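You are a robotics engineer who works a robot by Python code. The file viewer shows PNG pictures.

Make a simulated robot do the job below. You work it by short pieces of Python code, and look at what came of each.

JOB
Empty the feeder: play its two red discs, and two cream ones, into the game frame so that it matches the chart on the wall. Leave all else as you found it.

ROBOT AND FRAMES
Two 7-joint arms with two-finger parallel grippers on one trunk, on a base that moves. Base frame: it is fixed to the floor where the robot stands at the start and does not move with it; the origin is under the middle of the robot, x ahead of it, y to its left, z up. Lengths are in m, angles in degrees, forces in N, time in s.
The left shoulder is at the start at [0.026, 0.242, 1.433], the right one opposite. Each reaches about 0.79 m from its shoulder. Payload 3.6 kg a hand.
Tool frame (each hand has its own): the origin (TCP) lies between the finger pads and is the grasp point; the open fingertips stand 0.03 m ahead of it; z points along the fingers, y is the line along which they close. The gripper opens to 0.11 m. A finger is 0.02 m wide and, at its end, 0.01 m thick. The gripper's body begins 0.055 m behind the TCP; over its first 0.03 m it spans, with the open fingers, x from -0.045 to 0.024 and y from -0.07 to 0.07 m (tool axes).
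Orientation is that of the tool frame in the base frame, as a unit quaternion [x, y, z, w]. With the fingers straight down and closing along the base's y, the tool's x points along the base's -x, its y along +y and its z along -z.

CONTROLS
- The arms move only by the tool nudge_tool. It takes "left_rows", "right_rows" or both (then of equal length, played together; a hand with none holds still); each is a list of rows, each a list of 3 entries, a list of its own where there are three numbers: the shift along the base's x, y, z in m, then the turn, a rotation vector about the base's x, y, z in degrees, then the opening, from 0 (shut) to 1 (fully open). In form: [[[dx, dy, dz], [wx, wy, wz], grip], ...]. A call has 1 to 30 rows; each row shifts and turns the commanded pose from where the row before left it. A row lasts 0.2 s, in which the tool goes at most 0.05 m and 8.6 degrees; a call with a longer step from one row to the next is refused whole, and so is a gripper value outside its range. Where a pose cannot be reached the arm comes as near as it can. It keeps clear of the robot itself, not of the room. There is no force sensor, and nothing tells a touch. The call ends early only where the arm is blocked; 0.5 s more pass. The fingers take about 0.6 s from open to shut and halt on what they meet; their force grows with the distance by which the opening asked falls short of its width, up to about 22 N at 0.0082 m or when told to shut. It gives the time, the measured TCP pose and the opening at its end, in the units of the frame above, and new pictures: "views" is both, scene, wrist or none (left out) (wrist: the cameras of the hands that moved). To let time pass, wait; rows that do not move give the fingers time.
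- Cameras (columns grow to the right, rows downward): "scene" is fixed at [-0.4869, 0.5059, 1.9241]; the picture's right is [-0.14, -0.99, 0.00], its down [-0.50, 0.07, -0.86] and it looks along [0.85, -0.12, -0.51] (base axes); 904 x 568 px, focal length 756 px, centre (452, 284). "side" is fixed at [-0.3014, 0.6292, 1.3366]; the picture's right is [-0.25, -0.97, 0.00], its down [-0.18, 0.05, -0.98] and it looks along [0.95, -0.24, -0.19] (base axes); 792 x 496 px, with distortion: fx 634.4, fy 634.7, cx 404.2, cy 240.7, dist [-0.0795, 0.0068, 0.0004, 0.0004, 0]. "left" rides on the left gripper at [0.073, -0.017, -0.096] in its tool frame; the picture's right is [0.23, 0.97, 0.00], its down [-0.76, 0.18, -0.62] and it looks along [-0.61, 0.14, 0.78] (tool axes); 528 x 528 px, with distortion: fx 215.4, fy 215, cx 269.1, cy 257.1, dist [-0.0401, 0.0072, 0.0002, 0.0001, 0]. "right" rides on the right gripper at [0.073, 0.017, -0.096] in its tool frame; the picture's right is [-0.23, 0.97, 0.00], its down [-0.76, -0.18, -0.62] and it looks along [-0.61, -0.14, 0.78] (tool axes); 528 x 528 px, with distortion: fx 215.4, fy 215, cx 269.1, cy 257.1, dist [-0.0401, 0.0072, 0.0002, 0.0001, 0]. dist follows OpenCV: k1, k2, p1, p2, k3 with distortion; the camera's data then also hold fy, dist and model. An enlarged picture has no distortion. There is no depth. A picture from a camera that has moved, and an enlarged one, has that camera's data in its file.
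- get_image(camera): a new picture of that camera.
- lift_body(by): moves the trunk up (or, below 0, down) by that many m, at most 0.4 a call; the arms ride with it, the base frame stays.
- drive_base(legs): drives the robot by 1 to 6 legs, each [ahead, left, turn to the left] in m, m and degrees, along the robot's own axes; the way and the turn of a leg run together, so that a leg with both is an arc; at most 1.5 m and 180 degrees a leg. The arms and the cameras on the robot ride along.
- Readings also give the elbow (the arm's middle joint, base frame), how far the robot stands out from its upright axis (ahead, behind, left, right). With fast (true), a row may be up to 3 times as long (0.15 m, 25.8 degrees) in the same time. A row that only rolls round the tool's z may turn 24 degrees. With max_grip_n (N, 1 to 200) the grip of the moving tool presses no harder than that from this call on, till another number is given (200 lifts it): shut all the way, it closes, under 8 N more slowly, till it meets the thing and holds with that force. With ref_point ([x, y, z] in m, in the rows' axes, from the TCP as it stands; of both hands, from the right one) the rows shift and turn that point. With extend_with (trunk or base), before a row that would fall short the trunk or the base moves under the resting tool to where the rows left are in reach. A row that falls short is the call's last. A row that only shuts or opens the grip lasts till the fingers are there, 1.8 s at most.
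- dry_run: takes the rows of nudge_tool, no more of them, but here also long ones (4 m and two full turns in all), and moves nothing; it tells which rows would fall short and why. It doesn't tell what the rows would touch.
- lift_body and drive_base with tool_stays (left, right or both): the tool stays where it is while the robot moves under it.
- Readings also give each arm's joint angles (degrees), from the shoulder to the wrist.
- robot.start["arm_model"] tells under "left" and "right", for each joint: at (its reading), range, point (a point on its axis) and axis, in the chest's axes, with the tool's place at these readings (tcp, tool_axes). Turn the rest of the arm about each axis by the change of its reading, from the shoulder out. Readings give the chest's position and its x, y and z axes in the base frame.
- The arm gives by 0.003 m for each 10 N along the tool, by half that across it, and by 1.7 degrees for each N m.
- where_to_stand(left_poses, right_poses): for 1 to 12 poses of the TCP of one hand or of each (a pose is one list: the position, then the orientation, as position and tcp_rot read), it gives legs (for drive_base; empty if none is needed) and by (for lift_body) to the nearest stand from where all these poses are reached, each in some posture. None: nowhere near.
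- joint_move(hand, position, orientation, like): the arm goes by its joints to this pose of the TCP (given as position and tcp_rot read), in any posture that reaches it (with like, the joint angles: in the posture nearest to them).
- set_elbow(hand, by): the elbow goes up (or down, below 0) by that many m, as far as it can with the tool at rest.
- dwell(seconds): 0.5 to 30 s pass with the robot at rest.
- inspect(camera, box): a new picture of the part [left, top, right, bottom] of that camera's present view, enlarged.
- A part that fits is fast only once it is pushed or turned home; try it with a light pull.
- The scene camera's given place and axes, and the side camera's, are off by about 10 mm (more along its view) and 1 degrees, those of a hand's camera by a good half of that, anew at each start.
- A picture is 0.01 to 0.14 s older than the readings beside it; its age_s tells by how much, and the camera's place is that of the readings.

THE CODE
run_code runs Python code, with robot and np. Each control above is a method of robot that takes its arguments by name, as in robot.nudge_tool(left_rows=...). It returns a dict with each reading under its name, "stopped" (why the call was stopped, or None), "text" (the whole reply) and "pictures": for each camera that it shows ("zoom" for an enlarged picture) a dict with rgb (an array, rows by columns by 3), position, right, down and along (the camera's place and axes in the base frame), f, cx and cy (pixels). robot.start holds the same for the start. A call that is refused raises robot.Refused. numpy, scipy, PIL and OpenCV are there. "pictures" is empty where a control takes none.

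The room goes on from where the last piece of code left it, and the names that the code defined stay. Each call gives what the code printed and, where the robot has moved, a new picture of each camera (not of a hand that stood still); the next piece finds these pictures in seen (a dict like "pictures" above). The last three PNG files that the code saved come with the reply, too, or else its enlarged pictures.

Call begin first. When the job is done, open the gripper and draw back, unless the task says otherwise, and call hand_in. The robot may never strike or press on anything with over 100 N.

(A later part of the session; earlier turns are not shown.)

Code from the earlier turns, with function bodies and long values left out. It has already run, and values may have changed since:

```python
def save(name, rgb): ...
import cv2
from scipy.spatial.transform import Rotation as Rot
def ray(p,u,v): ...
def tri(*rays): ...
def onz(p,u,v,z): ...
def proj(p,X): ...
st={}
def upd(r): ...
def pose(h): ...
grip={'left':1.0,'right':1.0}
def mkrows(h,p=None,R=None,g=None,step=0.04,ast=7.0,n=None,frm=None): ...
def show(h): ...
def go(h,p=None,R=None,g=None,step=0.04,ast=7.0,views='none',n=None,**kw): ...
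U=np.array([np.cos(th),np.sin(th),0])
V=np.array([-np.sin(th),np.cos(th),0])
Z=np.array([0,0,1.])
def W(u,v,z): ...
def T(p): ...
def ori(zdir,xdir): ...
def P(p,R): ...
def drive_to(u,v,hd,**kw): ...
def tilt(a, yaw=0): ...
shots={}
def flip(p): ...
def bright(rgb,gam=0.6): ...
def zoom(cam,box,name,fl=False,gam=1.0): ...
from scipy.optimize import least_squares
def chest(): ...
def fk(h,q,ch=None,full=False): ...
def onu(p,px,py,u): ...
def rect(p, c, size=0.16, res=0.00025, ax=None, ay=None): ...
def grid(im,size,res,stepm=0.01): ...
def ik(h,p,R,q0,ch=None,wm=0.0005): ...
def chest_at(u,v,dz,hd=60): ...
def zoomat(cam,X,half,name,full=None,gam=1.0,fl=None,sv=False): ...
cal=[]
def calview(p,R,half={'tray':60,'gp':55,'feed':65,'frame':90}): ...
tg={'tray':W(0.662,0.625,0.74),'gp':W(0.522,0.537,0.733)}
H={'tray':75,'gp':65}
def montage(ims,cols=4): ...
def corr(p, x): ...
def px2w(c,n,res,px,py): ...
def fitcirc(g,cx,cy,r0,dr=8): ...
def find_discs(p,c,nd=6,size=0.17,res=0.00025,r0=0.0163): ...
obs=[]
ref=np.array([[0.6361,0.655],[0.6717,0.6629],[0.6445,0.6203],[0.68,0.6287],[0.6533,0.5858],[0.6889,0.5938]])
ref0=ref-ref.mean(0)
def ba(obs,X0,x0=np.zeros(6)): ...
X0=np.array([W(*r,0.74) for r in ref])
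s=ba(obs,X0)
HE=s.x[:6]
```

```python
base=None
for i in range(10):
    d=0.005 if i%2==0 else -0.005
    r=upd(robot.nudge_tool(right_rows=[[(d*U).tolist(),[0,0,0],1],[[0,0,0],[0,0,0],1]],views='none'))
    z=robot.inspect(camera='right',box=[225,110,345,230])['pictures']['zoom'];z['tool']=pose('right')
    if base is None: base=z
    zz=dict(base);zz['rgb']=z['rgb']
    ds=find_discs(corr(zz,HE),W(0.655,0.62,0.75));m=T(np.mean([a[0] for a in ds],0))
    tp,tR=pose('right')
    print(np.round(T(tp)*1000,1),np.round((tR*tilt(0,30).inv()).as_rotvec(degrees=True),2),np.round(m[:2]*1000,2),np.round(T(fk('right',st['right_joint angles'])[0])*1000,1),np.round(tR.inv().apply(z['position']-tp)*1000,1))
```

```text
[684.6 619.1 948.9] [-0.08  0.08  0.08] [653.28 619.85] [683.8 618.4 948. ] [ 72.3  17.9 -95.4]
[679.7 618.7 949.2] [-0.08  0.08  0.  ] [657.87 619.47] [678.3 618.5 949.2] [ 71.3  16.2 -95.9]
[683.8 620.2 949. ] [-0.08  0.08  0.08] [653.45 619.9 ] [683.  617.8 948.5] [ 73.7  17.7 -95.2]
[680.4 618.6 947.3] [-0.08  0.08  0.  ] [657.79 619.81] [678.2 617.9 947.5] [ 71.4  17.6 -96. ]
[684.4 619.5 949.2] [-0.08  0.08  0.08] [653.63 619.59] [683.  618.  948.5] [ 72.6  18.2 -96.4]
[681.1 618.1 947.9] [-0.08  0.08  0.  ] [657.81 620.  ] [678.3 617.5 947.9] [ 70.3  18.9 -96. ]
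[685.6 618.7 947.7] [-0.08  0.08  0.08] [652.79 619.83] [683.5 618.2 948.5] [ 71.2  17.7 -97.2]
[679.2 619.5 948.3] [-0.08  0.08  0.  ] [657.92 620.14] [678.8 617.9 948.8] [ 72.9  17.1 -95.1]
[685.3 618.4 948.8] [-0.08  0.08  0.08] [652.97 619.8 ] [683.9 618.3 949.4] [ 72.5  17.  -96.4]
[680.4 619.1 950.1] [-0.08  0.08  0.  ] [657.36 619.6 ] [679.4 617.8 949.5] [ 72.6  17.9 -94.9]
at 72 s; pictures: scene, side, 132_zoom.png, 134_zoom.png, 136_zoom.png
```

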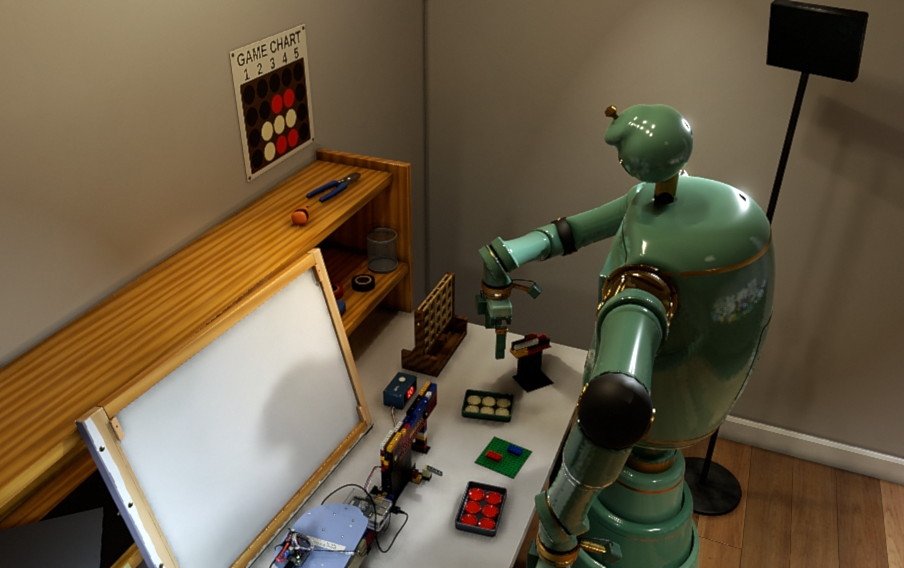

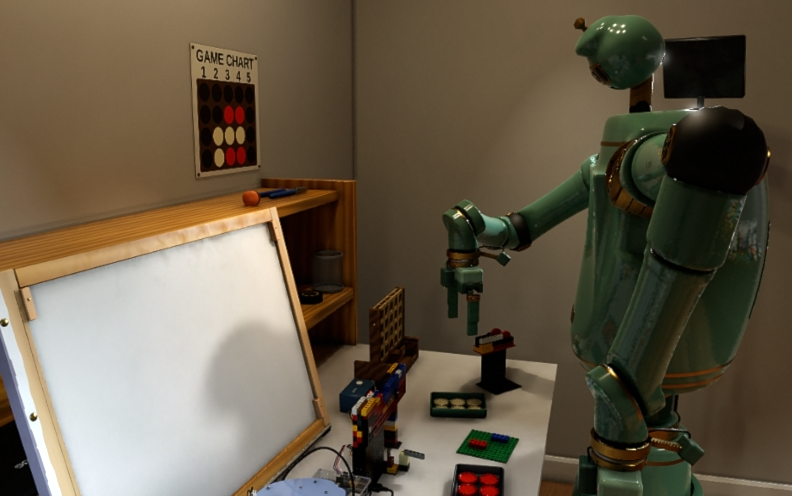

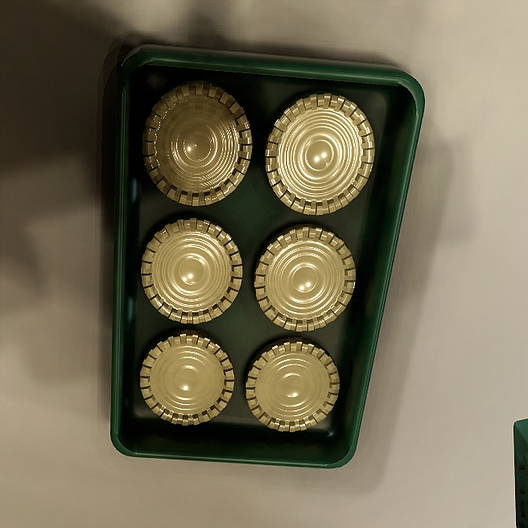

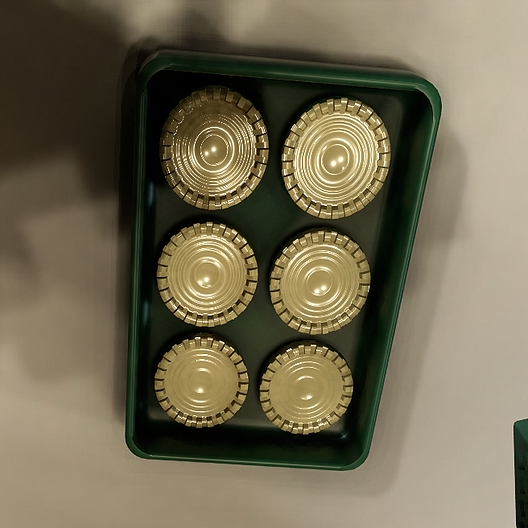

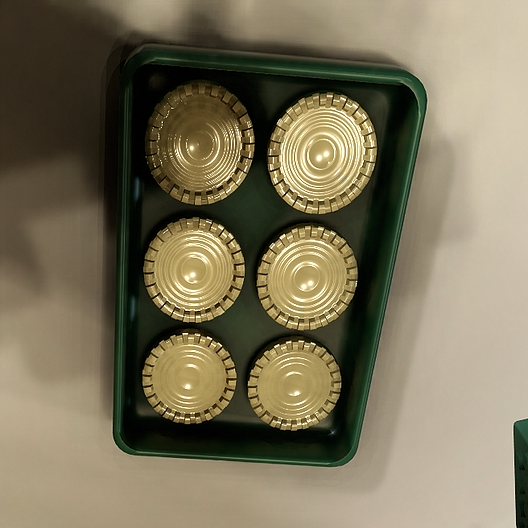

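```python
# nominal camera in tool frame, averaged over all full pictures
cp=np.mean([c['full']['tool'][1].inv().apply(c['full']['position']-c['full']['tool'][0]) for c in cal],0)
Ms=[c['full']['tool'][1].inv()*Rot.from_matrix(np.stack([c['full']['right'],c['full']['down'],c['full']['along']],1)) for c in cal]
CR=Rot.concatenate(Ms).mean();print(cp,CR.as_matrix().T,np.round([(m*CR.inv()).as_rotvec(degrees=True) for m in Ms],2).T)
CP=np.array([0.073,0.017,-0.096])
def camR(p):
    s=-1 if p.get('fl') else 1
    return Rot.from_matrix(np.stack([s*np.array(p['right']),s*np.array(p['down']),p['along']],1))
def intool(p,x):
    # picture expressed in the tool frame with correction x
    q=dict(p);s=-1 if p.get('fl') else 1;M=(Rot.from_rotvec(x[3:6])*CR).as_matrix()
    q['position']=CP+x[:3];q['right']=s*M[:,0];q['down']=s*M[:,1];q['along']=M[:,2];return q
def drawpts(im,p,segs,col=(255,0,255)):
    for a,b in segs:
        uv=proj(p,np.linspace(a,b,8));cv2.polylines(im,[np.round(uv*16).astype(np.int32)],False,col,1,cv2.LINE_AA,4)
    return im
def fingersegs(op):
    out=[]
    for s in(1,-1):
        y=s*op/2;y2=s*(op/2+0.01)
        out+=[((0.01,y,0.03),(-0.01,y,0.03)),((0.01,y,0.03),(0.01,y,-0.03)),((-0.01,y,0.03),(-0.01,y,-0.03)),((0.01,y,0.03),(0.01,y2,0.03)),((0.01,y2,0.03),(0.01,y2,0.01))]
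    return out
fs={}
for g,box in [(1.0,None),(0.35,[205,190,335,320]),(0.0,[215,200,315,300])]:
    upd(robot.nudge_tool(right_rows=[[[0,0,0],[0,0,0],g]]*2,views='none'));grip['right']=g
    for b in ([box] if box else [[320,190,420,290],[120,225,220,325]]):
        z=robot.inspect(camera='right',box=b)['pictures']['zoom'];z['op']=st['right_opening'];fs[len(fs)]=z;print(z['op'])
save('a.png',montage([drawpts(bright(z['rgb'],0.55),intool(z,HE),fingersegs(z['op'])) for z in fs.values()],2))
```

```text
[ 0.073   0.017  -0.0953] [[-0.2274  0.9738  0.0001]
 [-0.7617 -0.1778 -0.6231]
 [-0.6067 -0.1418  0.7822]] [[ 0.03  0.01 -0.03 -0.03 -0.03  0.02 -0.17  0.1  -0.11  0.15  0.06 -0.01]
 [ 0.12  0.02  0.12 -0.1  -0.03 -0.01 -0.11 -0.01 -0.1   0.04  0.02  0.06]
 [ 0.07 -0.15 -0.16  0.12  0.07 -0.03  0.02 -0.05 -0.07 -0.02  0.15  0.03]]
0.1102
0.1102
0.0391
0.0
at 74 s; pictures: scene, right, side, a.png
```

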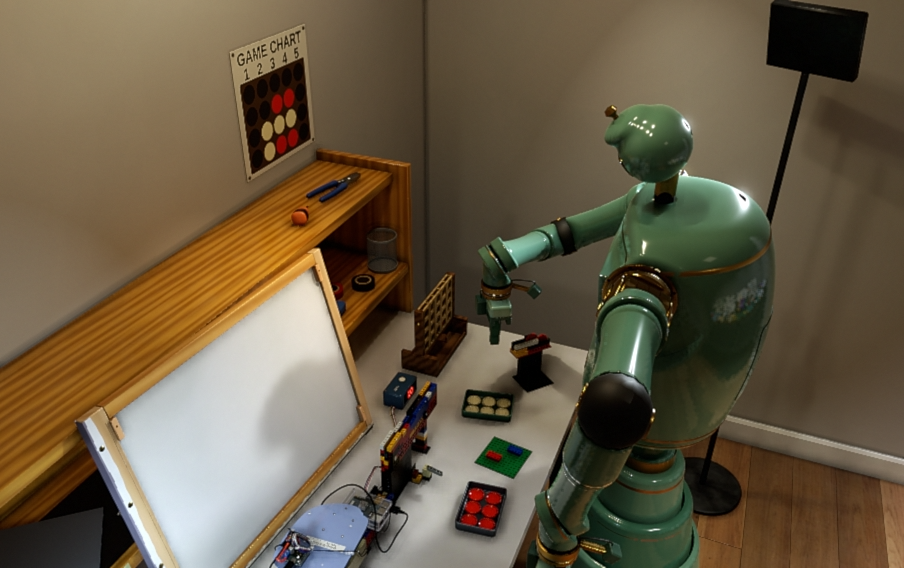

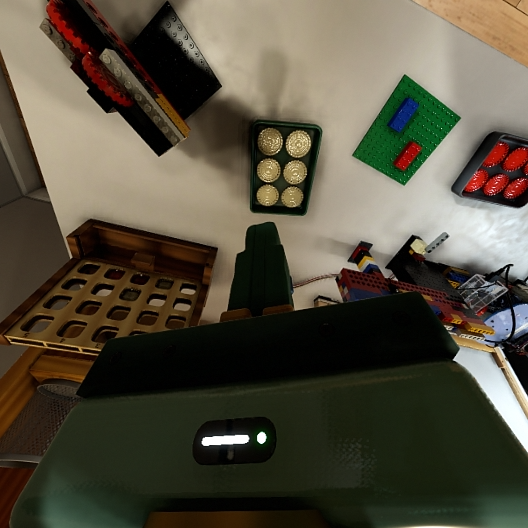

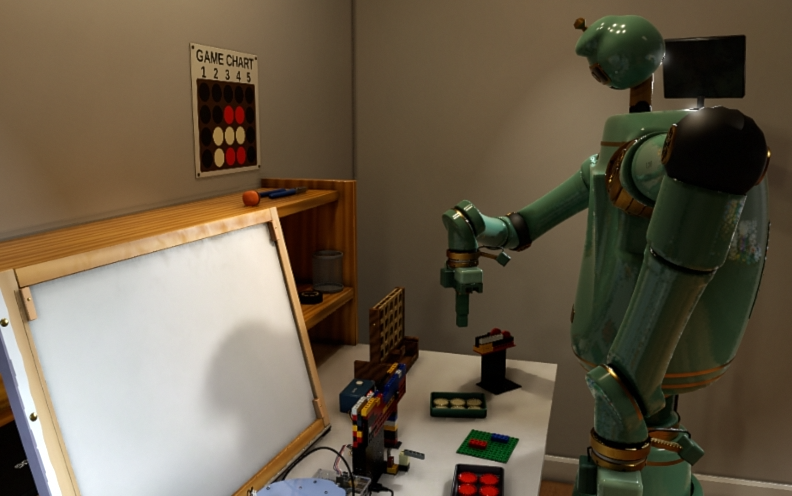

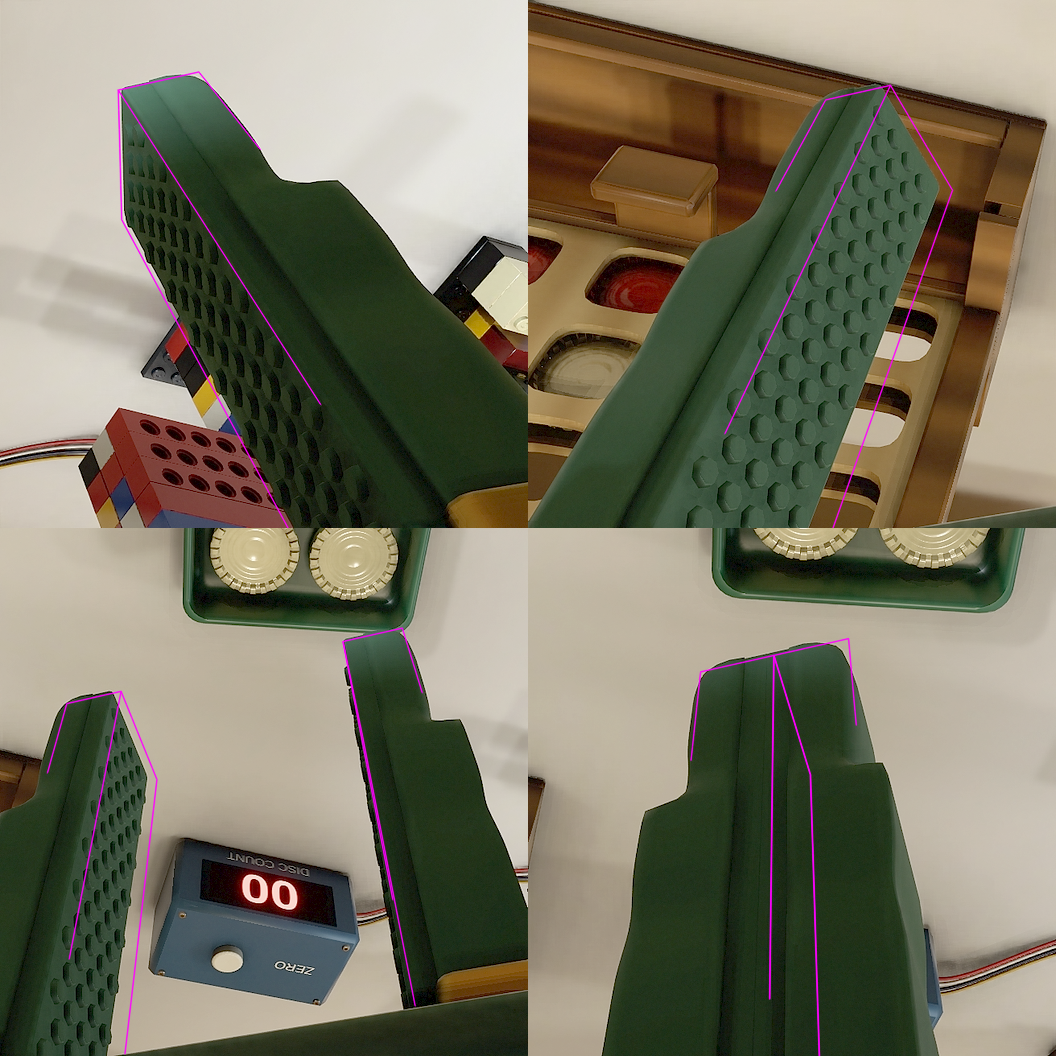

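```python
def toolest(p):
    # average of the TCP reading and the camera's own reading
    tp,tR=p['tool'];R2=camR(p)*CR.inv();R=Rot.concatenate([tR,R2]).mean()
    return 0.5*(tp+np.array(p['position'])-R.apply(CP)),R
def place(p,x,tp=None,tR=None):
    if tp is None: tp,tR=toolest(p)
    q=intool(p,x);M=tR.as_matrix();q['position']=tp+M@q['position']
    for k in('right','down','along'): q[k]=M@q[k]
    return q
# green plate patches by template matching
def feat(im):
    g=cv2.GaussianBlur(im[...,1].astype(np.float32),(0,0),1.0);g=np.log(g+10);m=np.hypot(cv2.Sobel(g,-1,1,0),cv2.Sobel(g,-1,0,1));return np.minimum(m,0.6)
gc=W(0.517,0.533,0.7425)
ims=[rect(place(c['gp'],HE),gc,0.14,0.00025) for c in cal]
save('a.png',montage([cv2.resize(i,(300,300),interpolation=cv2.INTER_AREA) for i in ims]))
save('b.png',ims[11])
```

```text
at 74 s; pictures: a.png, b.png
```

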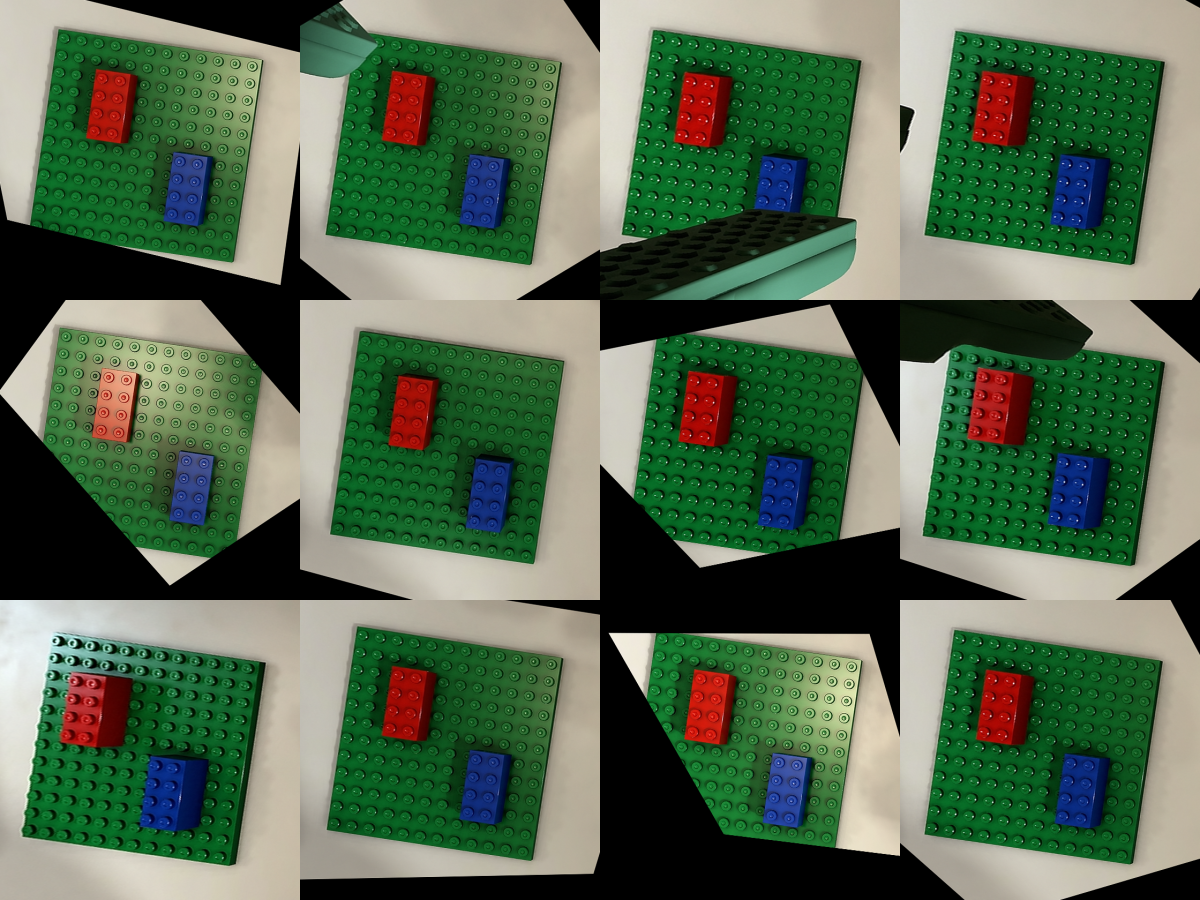

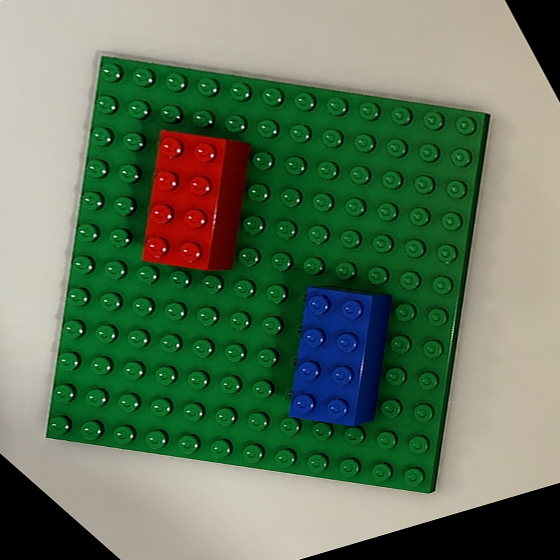

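```python
def chroma(im):
    f=cv2.GaussianBlur(im.astype(np.float32),(0,0),0.8);return np.clip((f[...,1]-f[...,0])/(f.sum(2)+10)+0.03,0,0.08).astype(np.float32)
obs2=list(obs);n=ims[0].shape[0];X0=list(s.x[6:].reshape(-1,3))
for j,(cx,cy) in enumerate([(102,56),(46,437)]):
    X0.append(px2w(gc,n,0.00025,cx,cy));tpl=chroma(ims[11])[cy-24:cy+25,cx-24:cx+25]
    for i,im in enumerate(ims):
        sub=chroma(im)[cy-42:cy+43,cx-42:cx+43];m=cv2.matchTemplate(sub,tpl,cv2.TM_CCOEFF_NORMED);y,x=np.unravel_index(m.argmax(),m.shape)
        if m.max()>0.96 and im[cy-30:cy+30,cx-30:cx+30].sum(2).min()>0:
            obs2.append((cal[i]['gp'],6+j,proj(place(cal[i]['gp'],HE),px2w(gc,n,0.00025,cx+x-18,cy+y-18))[0],i));print(j,i,x-18,y-18,round(float(m.max()),3))
fo=[(0,0.01,1,(122,91)),(0,-0.01,1,(125,222)),(1,0.01,-1,(352,86)),(1,-0.01,-1,(411,190)),(2,0.01,1,(344,114)),(2,0.01,-1,(113,164)),(2,-0.01,-1,(146,248))]
tp0=[toolest(c['tray']) for c in cal];nv=len(cal);nx=len(X0)
def f(a):
    x=a[:6];dl,dx,dz=a[6:9];X=a[9:9+3*nx].reshape(-1,3);Nn=a[9+3*nx:].reshape(nv,6);out=[];cache={}
    for p,j,uv,i in obs2:
        if id(p) not in cache: cache[id(p)]=place(p,x,tp0[i][0]+Nn[i,:3],Rot.from_rotvec(Nn[i,3:])*tp0[i][1])
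        q=cache[id(p)];out+=list((proj(q,X[j])[0]-uv)/p['f']*np.linalg.norm(X[j]-q['position'])/(0.0002 if j<6 else 0.0004))
    for k,xx,sg,uv in fo:
        z=fs[k];out+=list((proj(intool(z,x),[xx-np.sign(xx)*dx,sg*(z['op']/2+dl),0.03+dz])[0]-uv)/z['f']*0.15/0.0003)
    return np.r_[out,(Nn[:,:3]/0.0005).ravel(),(Nn[:,3:]/0.0011).ravel(),dl/0.001,dx/0.0007,dz/0.0007,(np.linalg.norm(X[6]-X[7])-0.0958)/0.0003]
s2=least_squares(f,np.r_[HE,0,0,0,np.ravel(X0),np.zeros(6*nv)],x_scale=0.001,loss='soft_l1',f_scale=2,max_nfev=15)
HE=s2.x[:6];print(HE[:3]*1000,np.degrees(HE[3:]),s2.x[6:9]*1000,np.sqrt(np.mean(s2.fun**2)))
print(np.array([T(x) for x in s2.x[9:9+3*nx].reshape(-1,3)]));print(np.sqrt(np.diag(np.linalg.inv(s2.jac.T@s2.jac)))[:12]*1000)
Nn=s2.x[9+3*nx:].reshape(nv,6);print(np.round(Nn*1000,1))
calp=[place(c['tray'],HE,tp0[i][0]+Nn[i,:3],Rot.from_rotvec(Nn[i,3:])*tp0[i][1]) for i,c in enumerate(cal)]
DX=s2.x[9:27].reshape(-1,3);tc=DX.mean(0)
tx=(DX[0]+DX[1]-DX[4]-DX[5]);tx[2]=0;tx/=np.linalg.norm(tx);ty=np.cross(tx,Z);print(T(tc),T(tx),T(ty))
print([np.round([d[1]*1000 for d in find_discs(calp[i],tc)],2) for i in(0,5,6)])
for z,nm in [(0.760,'a.png'),(0.7425,'b.png')]:
    c=tc.copy();c[2]=z
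    save(nm,montage([grid(bright(rect(calp[i],c,0.13,0.00025,ty,tx),0.6),0.13,0.00025) for i in(5,6,4,8)],2))
```

```text
0 0 8 -1 0.997
0 2 -2 0 0.997
0 3 2 2 0.996
0 5 11 2 0.995
0 9 5 -7 0.994
1 1 2 1 0.998
1 3 0 2 0.995
1 5 11 0 0.997
1 7 -4 3 0.995
1 8 -6 4 0.985
1 9 4 -8 0.997
[ 8.3843  4.5581 -3.066 ] [-0.7164 -0.5232  0.4878] [ 0.7595  0.3052 -0.4293] 0.4335989639832319
[[0.6292 0.6497 0.7493]
 [0.6644 0.6573 0.7491]
 [0.6377 0.6152 0.7492]
 [0.6728 0.6228 0.7494]
 [0.6461 0.5807 0.7494]
 [0.6813 0.5883 0.7495]
 [0.476  0.5881 0.7434]
 [0.462  0.4936 0.7434]]
[0.5132 0.3659 0.6406 1.4188 1.6179 2.2153 0.2184 0.164  0.5908 0.2857
 0.326  0.7552]
[[ 0.1  0.4  0.1  0.5 -0.1 -0.2]
 [ 0.5  0.4  0.5  0.4 -0.5  0.5]
 [-0.  -0.7 -0.3 -0.7  0.  -0.2]
 [-0.5 -0.1  0.3  0.2  0.6 -0.1]
 [-0.2 -0.3 -0.3 -0.4  0.3 -0.1]
 [ 0.2  1.   0.1  0.8  0.1 -0.5]
 [-0.2 -0.3  0.2 -0.2  0.1 -0.3]
 [-0.1  0.3 -0.4  0.3 -0.6 -0.1]
 [ 0.1 -0.2  0.2 -0.4  0.2 -0.2]
 [-0.5 -0.5 -0.5 -0.6  0.1  1.2]
 [ 0.   0.1  0.   0.1 -0.   0.1]
 [ 0.3  0.2 -0.1  0.1 -0.3 -0. ]]
[0.6553 0.619  0.7493] [-0.2376  0.9714  0.    ] [0.9714 0.2376 0.    ]
[array([15.96, 16.01, 15.98, 15.95, 15.95, 15.99]), array([15.92, 15.89, 15.92, 15.9 , 15.93, 15.82]), array([15.96, 15.99, 15.98, 15.89, 15.94, 15.91])]
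at 74 s; pictures: a.png, b.png
```

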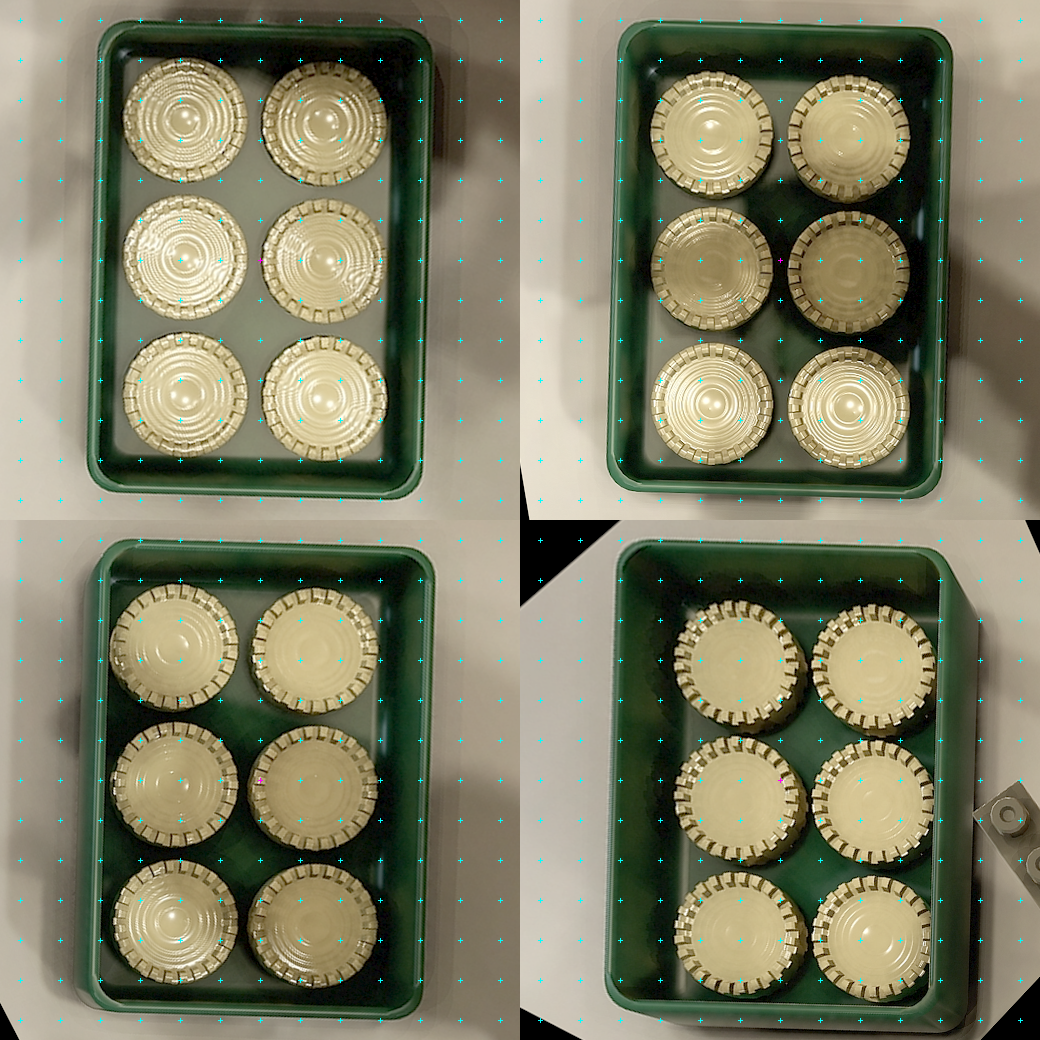

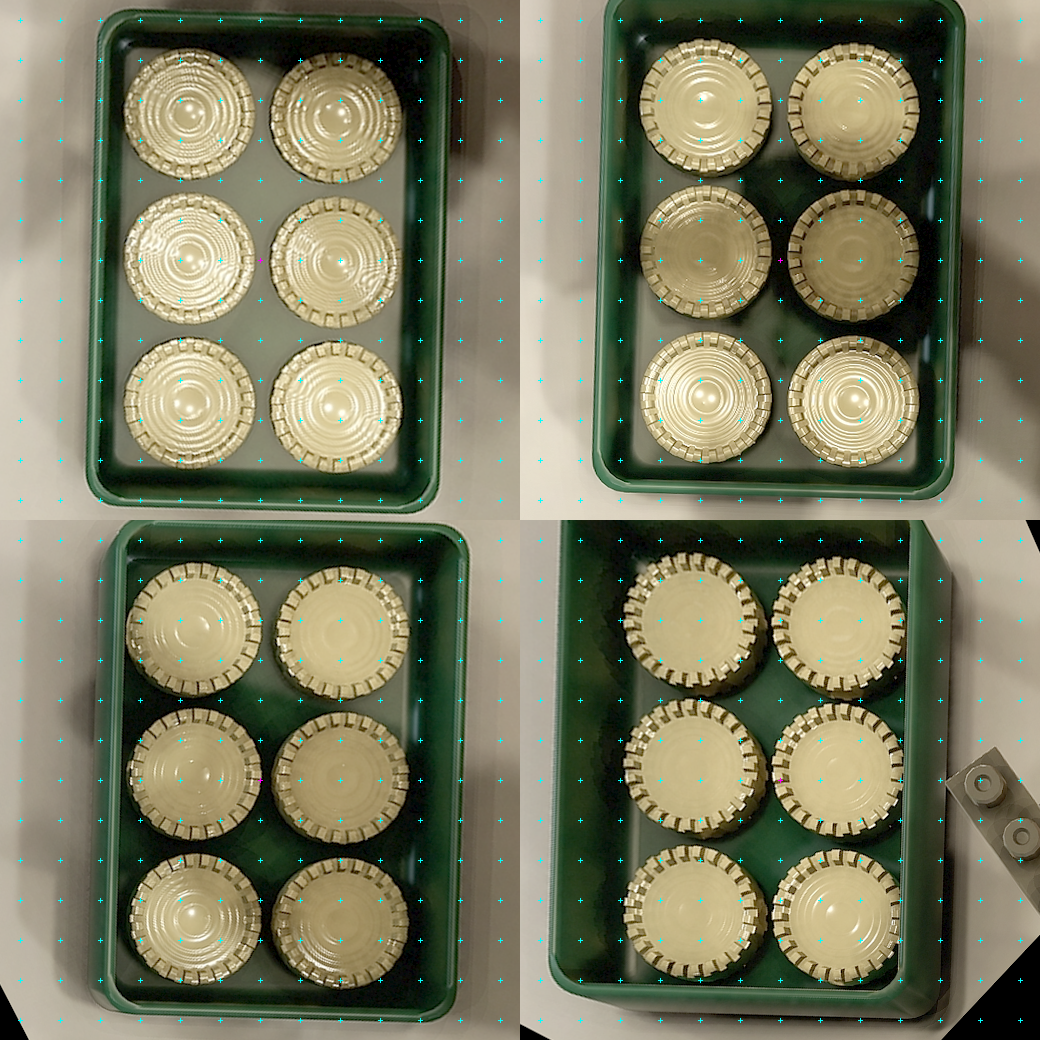

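```python
cmd={'right':(W(0.6802,0.6188,0.9486),tilt(0,30))};hist=[]
def mv(p=None,R=None,g=None,step=0.035,ast=6.5,n=None,h='right',hold=1,quiet=False,**kw):
    p0,R0=cmd[h];p=p0 if p is None else np.array(p,float);R=R0 if R is None else R
    rows=mkrows(h,p,R,g,step,ast,n,frm=(p0,R0))
    if g is not None: grip[h]=g
    rows+=[[[0,0,0],[0,0,0],float(grip[h])]]*hold
    ok=True
    while rows:
        part,rows=rows[:30],rows[30:]
        r=upd(robot.nudge_tool(**{h+'_rows':part},views='none',**kw))
        if r['stopped'] or 'out of reach' in r['text'] or 'short' in r['text']:
            print('!!',r['stopped'],r['text']);ok=False;break
    if not ok: cmd[h]=pose(h);raise RuntimeError('move fell short')
    cmd[h]=(p,R);mp,mR=pose(h);e=T(mp-p)*1000;er=T((mR*R.inv()).as_rotvec(degrees=True));hist.append((h,T(p),e,er))
    if not quiet: print('at',np.round(T(p),4),'err',np.round(e,1),np.round(er,2),'op',st[h+'_opening'],'q',np.round(st[h+'_joint angles']).astype(int))
    return r
def shot(X,half,name,gam=0.7,sv=True,fl=None,cam='right'):
    p=zoomat(cam,X,half,name,gam=gam,fl=fl,sv=sv)
    if p is None: print('not in view',name);return None
    tp,tR=toolest(p);p['cmd']=cmd[cam];p['op']=st[cam+'_opening']
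    q=place(p,HE,tp,tR);q['tp']=tp;q['tR']=tR;shots[name]=q;return q
FC=W(0.828,0.563,0.865)
mv(W(0.74,0.60,0.98),tilt(0,0),1.0)
mv(W(0.80,0.56,0.97),tilt(5,-20));shot(FC,55,'fa',0.55)
mv(W(0.84,0.55,0.97),tilt(-5,45));shot(FC,55,'fb',0.55)
mv(W(0.85,0.62,0.97),tilt(-8,100));shot(FC,55,'fc',0.55)
```

```text
at [0.74 0.6  0.98] err [0.6 0.4 0.4] [-0.2   0.11  0.  ] op 0.1099 q [  61   35  -70  123  113 -130  128]
at [0.8  0.56 0.97] err [ 0.8  0.4 -0.8] [-0.15  0.   -0.23] op 0.1099 q [  55   48  -71  137  103 -126  146]
at [0.84 0.55 0.97] err [0.4 0.7 0.3] [-0.19 -0.14 -0.03] op 0.1099 q [  50   53  -64  135  114 -131   77]
at [0.85 0.62 0.97] err [0.1 1.8 0.6] [-0.18 -0.1  -0.22] op 0.1099 q [  50   47  -58  123  114 -141   19]
at 82 s; pictures: scene, right, side, fa.png, fb.png, fc.png
```

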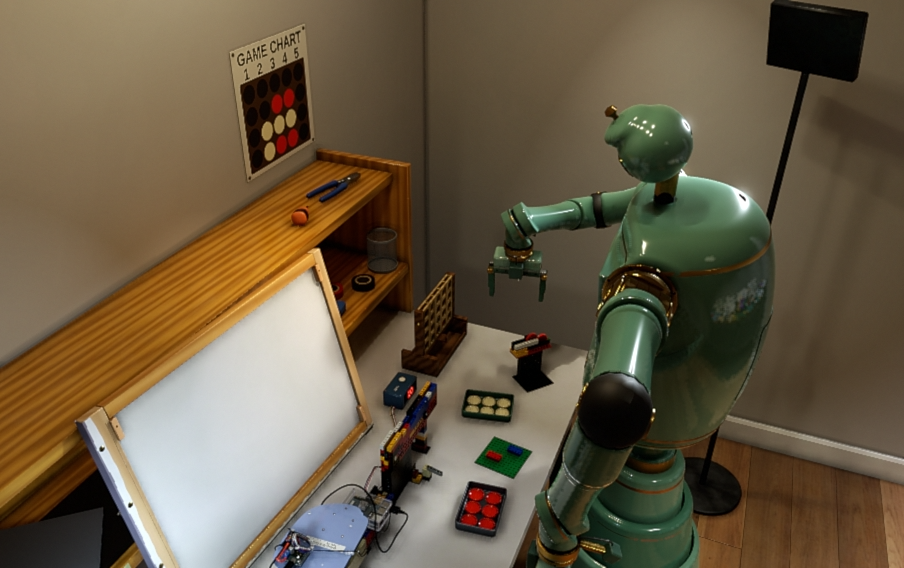

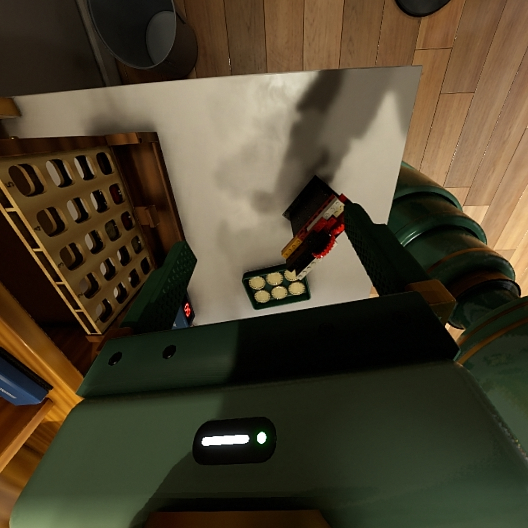

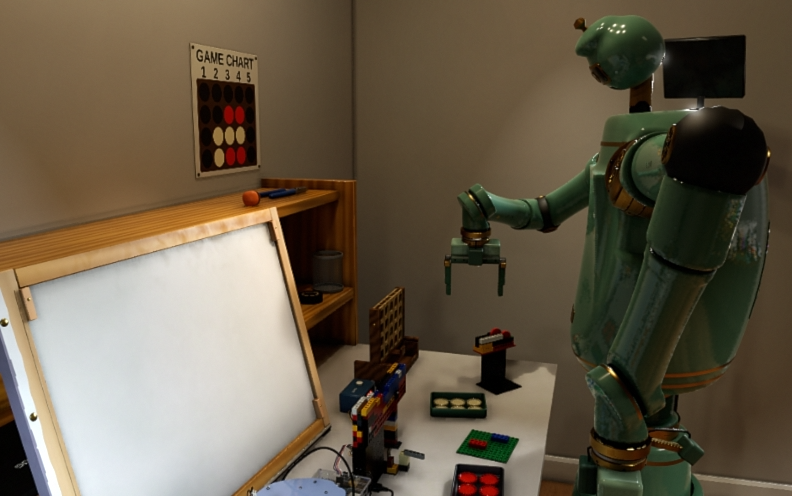

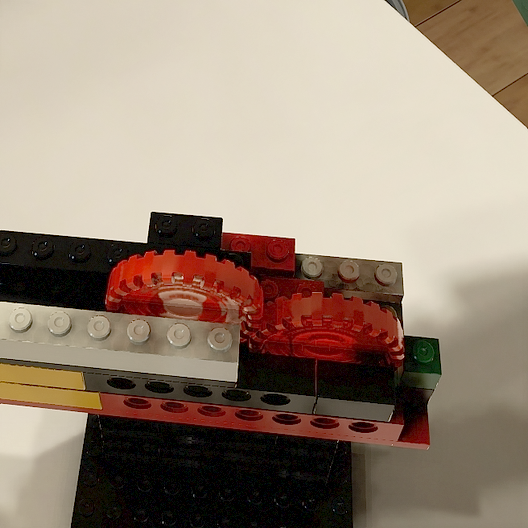

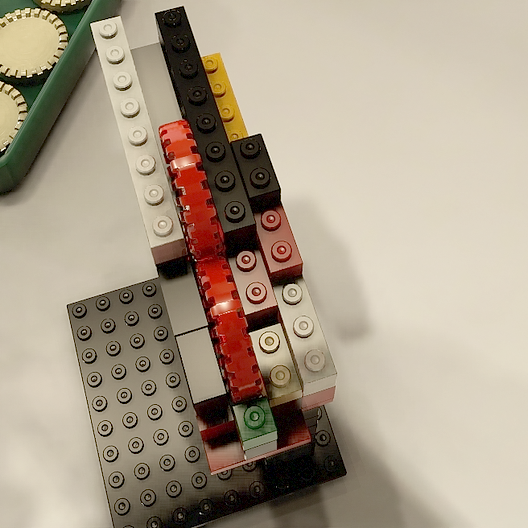

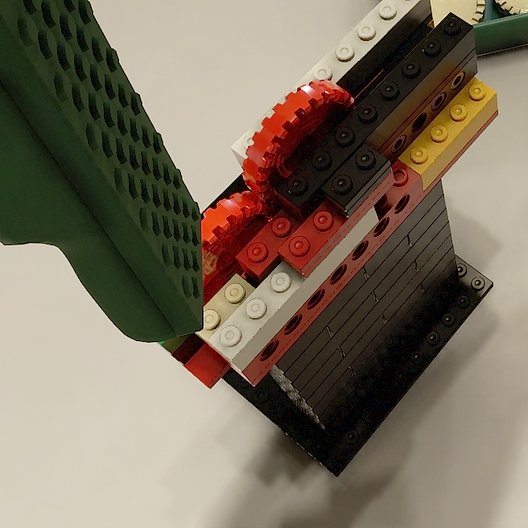

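```python
def trip(**kw):
    x,e=tri(*[ray(shots[k],*v) for k,v in kw.items()]);return x,np.round(np.array(e)*1000,1)
F={'w8':dict(fa=(220,338),fb=(162,226)),'w3':dict(fa=(20,319),fb=(121,80)),'b8':dict(fb=(234,211),fc=(297,184)),'b1':dict(fb=(173,18),fc=(452,27)),
'k1':dict(fa=(167,224),fb=(250,147),fc=(366,160)),'k2':dict(fa=(202,227),fb=(260,177),fc=(342,184)),'r1':dict(fa=(242,245),fb=(271,219),fc=(322,220)),'r2':dict(fa=(278,248),fb=(281,251),fc=(298,246)),
'ri1':dict(fb=(246,260),fc=(281,226)),'ri2':dict(fb=(256,292),fc=(257,251)),'wo1':dict(fa=(312,268),fb=(292,293),fc=(280,282)),'wo3':dict(fa=(386,274),fb=(315,361),fc=(229,336)),
'o1':dict(fb=(269,341),fc=(234,293)),'o2':dict(fb=(279,376),fc=(210,319)),'g':dict(fa=(423,351),fb=(254,417))}
FP={}
for k,v in F.items(): FP[k],e=trip(**v);print(k,T(FP[k]),e)
d=(FP['w8']-FP['w3'])+(FP['b8']-FP['b1'])+(FP['wo3']-FP['k1']);d[2]=0;Fd=d/np.linalg.norm(d);Fn=np.cross(Z,Fd)
F0=(FP['w8']+FP['b8'])/2;print('dir',T(Fd),np.degrees(np.arctan2(T(Fd)[1],T(Fd)[0])),T(F0))
for k in FP: print(k,np.round([(FP[k]-F0)@Fd*1000,(FP[k]-F0)@Fn*1000,FP[k][2]*1000],1))
save('a.png',grid(bright(rect(shots['fa'],F0-0.004*Fn,0.1,0.000125,Fd,Z),0.6),0.1,0.000125))
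save('b.png',grid(bright(rect(shots['fc'],F0+0.004*Fn,0.1,0.000125,Fd,Z),0.6),0.1,0.000125))
```

```text
w8 [0.8034 0.5509 0.8659] [0.3 0.3]
w3 [0.7727 0.5771 0.8659] [0.3 0.3]
b8 [0.8149 0.5626 0.8663] [0.2 0.2]
b1 [0.7729 0.599  0.8665] [0.1 0.1]
k1 [0.8092 0.578  0.8655] [0.5 0.3 0.2]
k2 [0.8151 0.5728 0.8654] [0.2 0.3 0.2]
r1 [0.8214 0.5673 0.8597] [0.5 0.4 0.3]
r2 [0.8275 0.5621 0.8595] [0.3 0.2 0.3]
ri1 [0.8211 0.5573 0.8569] [0.2 0.2]
ri2 [0.827  0.5522 0.8567] [0.3 0.3]
wo1 [0.8333 0.557  0.8525] [0.5 0.4 0.2]
wo3 [0.8456 0.5465 0.8527] [0.4 0.4 0.3]
o1 [0.8344 0.546  0.8502] [0.1 0.1]
o2 [0.8401 0.5408 0.8493] [0.2 0.2]
g [0.8407 0.5297 0.8512] [0.3 0.3]
dir [ 0.7575 -0.6528  0.    ] -40.7558309480255 [0.8092 0.5568 0.8661]
w8 [ -0.6  -8.2 865.9]
w3 [-40.9  -8.4 865.9]
b8 [  0.6   8.2 866.3]
b1 [-55.    8.3 866.5]
k1 [-13.9  16.1 865.5]
k2 [ -6.   16.  865.4]
r1 [  2.4  16.  859.7]
r2 [ 10.3  16.  859.5]
ri1 [  8.7   8.2 856.9]
ri2 [ 16.5   8.2 856.7]
wo1 [ 18.1  16.  852.5]
wo3 [ 34.3  16.  852.7]
o1 [ 26.1   8.3 850.2]
o2 [ 33.9   8.1 849.3]
g [ 41.5   0.1 851.2]
at 82 s; pictures: a.png, b.png
```

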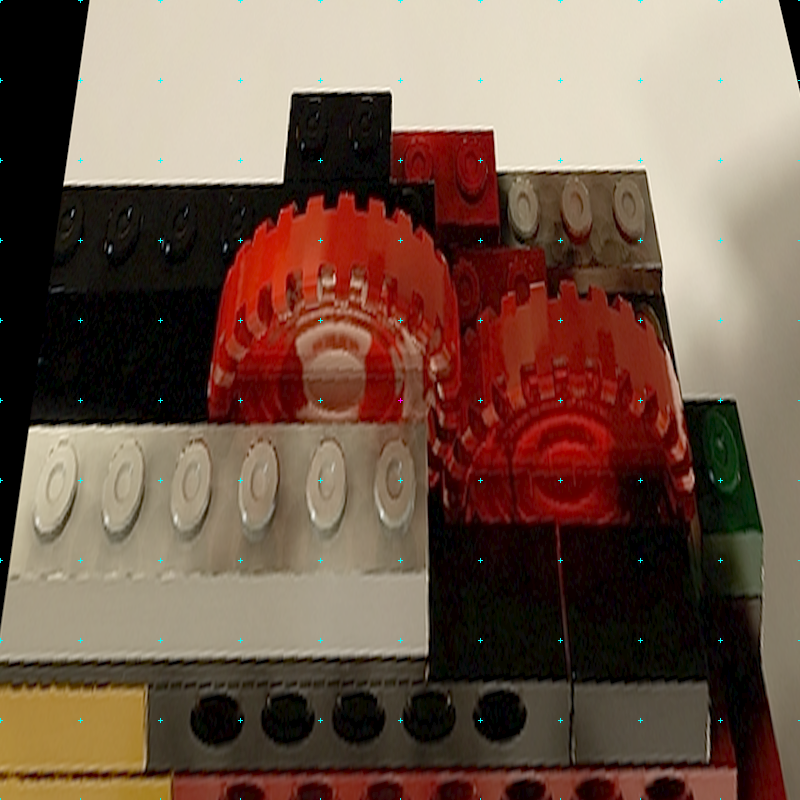

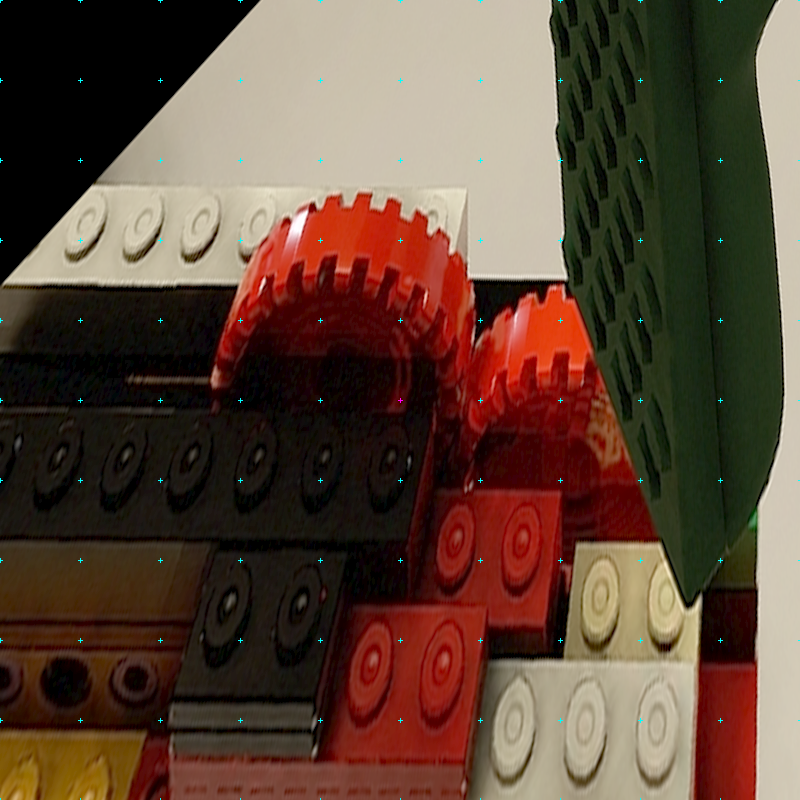

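```python
GC=W(0.86,0.848,0.92)
mv(W(0.86,0.74,1.02),tilt(15,15));shot(GC-0.05*U,55,'ga1',0.7);shot(GC+0.05*U,55,'ga2',0.7)
mv(W(0.88,0.835,1.02),tilt(0,90));shot(GC,75,'gb',0.7)
```

```text
at [0.86 0.74 1.02] err [0.1 3.5 0.1] [-0.38 -0.15  0.  ] op 0.1099 q [  54   44  -46  108   98 -120   73]
at [0.88  0.835 1.02 ] err [-0.9  2.4 -0.2] [-0.03  0.11 -0.16] op 0.1099 q [  68   25  -45   64  102 -134  -16]
at 88 s; pictures: scene, right, side, ga1.png, ga2.png, gb.png
```

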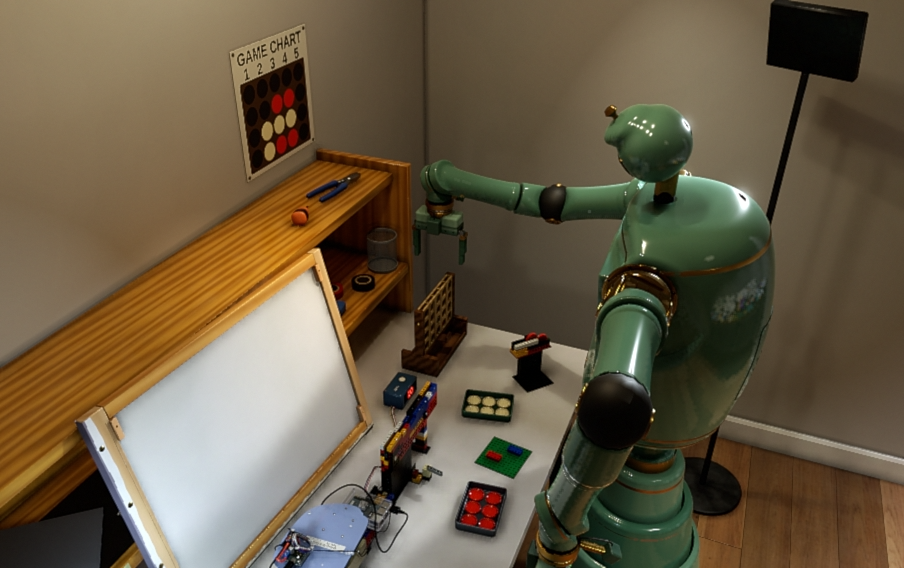

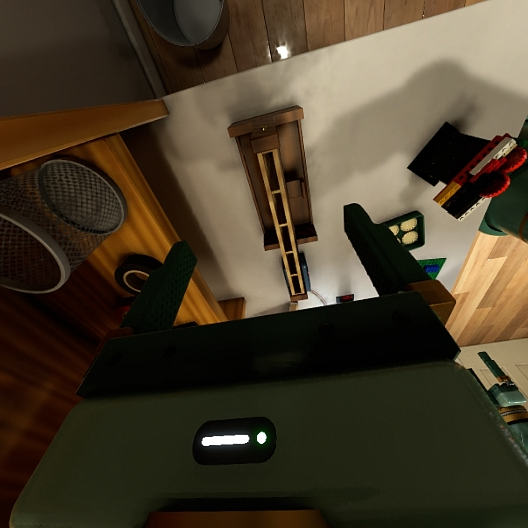

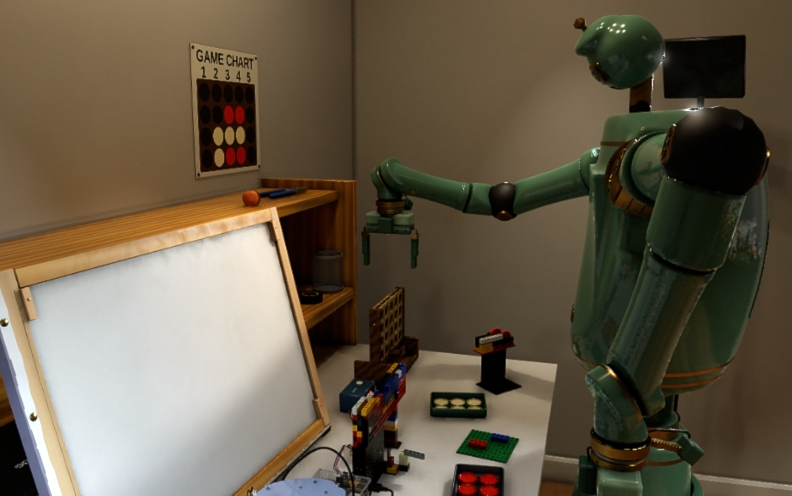

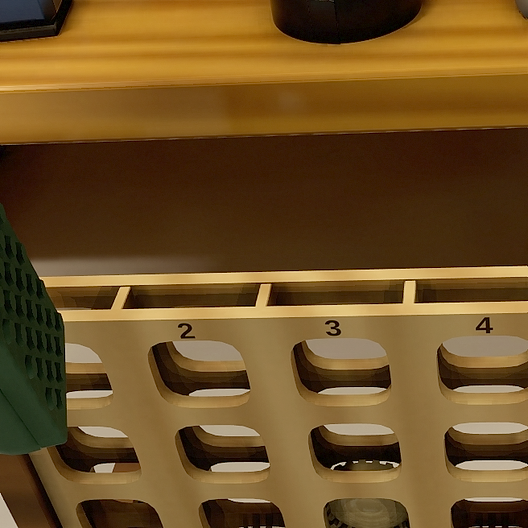

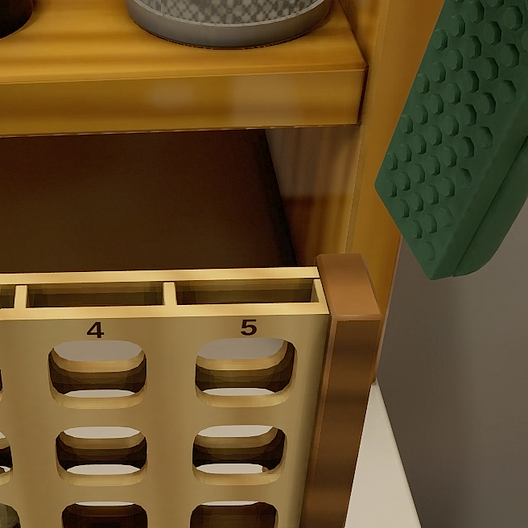

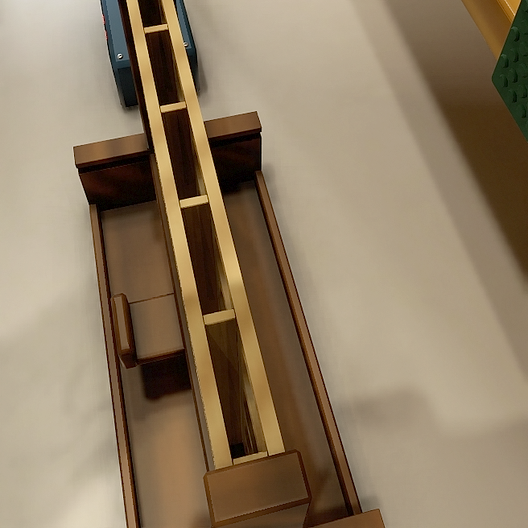

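```python
G={'12f':dict(gb=(145,29),ga1=(116,309)),'12b':dict(gb=(168,27),ga1=(125,286)),'23f':dict(gb=(161,108),ga1=(261,306)),'23b':dict(gb=(185,104),ga1=(266,283)),
'34f':dict(gb=(179,204),ga1=(409,303)),'34b':dict(gb=(208,199),ga1=(410,280)),'45f':dict(gb=(203,319),ga2=(170,305)),'45b':dict(gb=(234,314),ga2=(168,281))}
GP={}
for k,v in G.items(): GP[k],e=trip(**v);print(k,T(GP[k]),e)
gc3=np.mean([GP[k] for k in('23f','23b','34f','34b')],0);print(T(gc3))
mv(W(0.87,0.835,0.985),tilt(0,90));shot(gc3,75,'gc',0.7,sv=False)
mv(W(0.82,0.85,0.985),tilt(0,90));shot(gc3-0.02*U,90,'gd',0.7,sv=False)
save('a.png',np.vstack([grid(bright(rect(shots[k],gc3,0.2,0.000167),0.8),0.2,0.000167)[490:710] for k in('ga1','ga2','gb','gc','gd')]))
```

```text
12f [0.7702 0.8231 0.9239] [0.4 0.4]
12b [0.7705 0.8315 0.9236] [0. 0.]
23f [0.8073 0.8225 0.9239] [0.4 0.4]
23b [0.8075 0.8306 0.9241] [0.2 0.2]
34f [0.8445 0.8216 0.9241] [0.2 0.2]
34b [0.8445 0.8305 0.9236] [0. 0.]
45f [0.881  0.8212 0.9239] [0.2 0.2]
45b [0.8814 0.8298 0.9238] [0.1 0.1]
[0.826  0.8263 0.9239]
at [0.87  0.835 0.985] err [1.1 2.4 1.5] [ 0.    0.   -0.13] op 0.1099 q [  66   23  -45   62   96 -128  -21]
at [0.82  0.85  0.985] err [0.2 1.2 0.2] [ 0.    0.   -0.16] op 0.1099 q [  68   15  -46   54   92 -125  -21]
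at 90 s; pictures: scene, right, side, a.png
```

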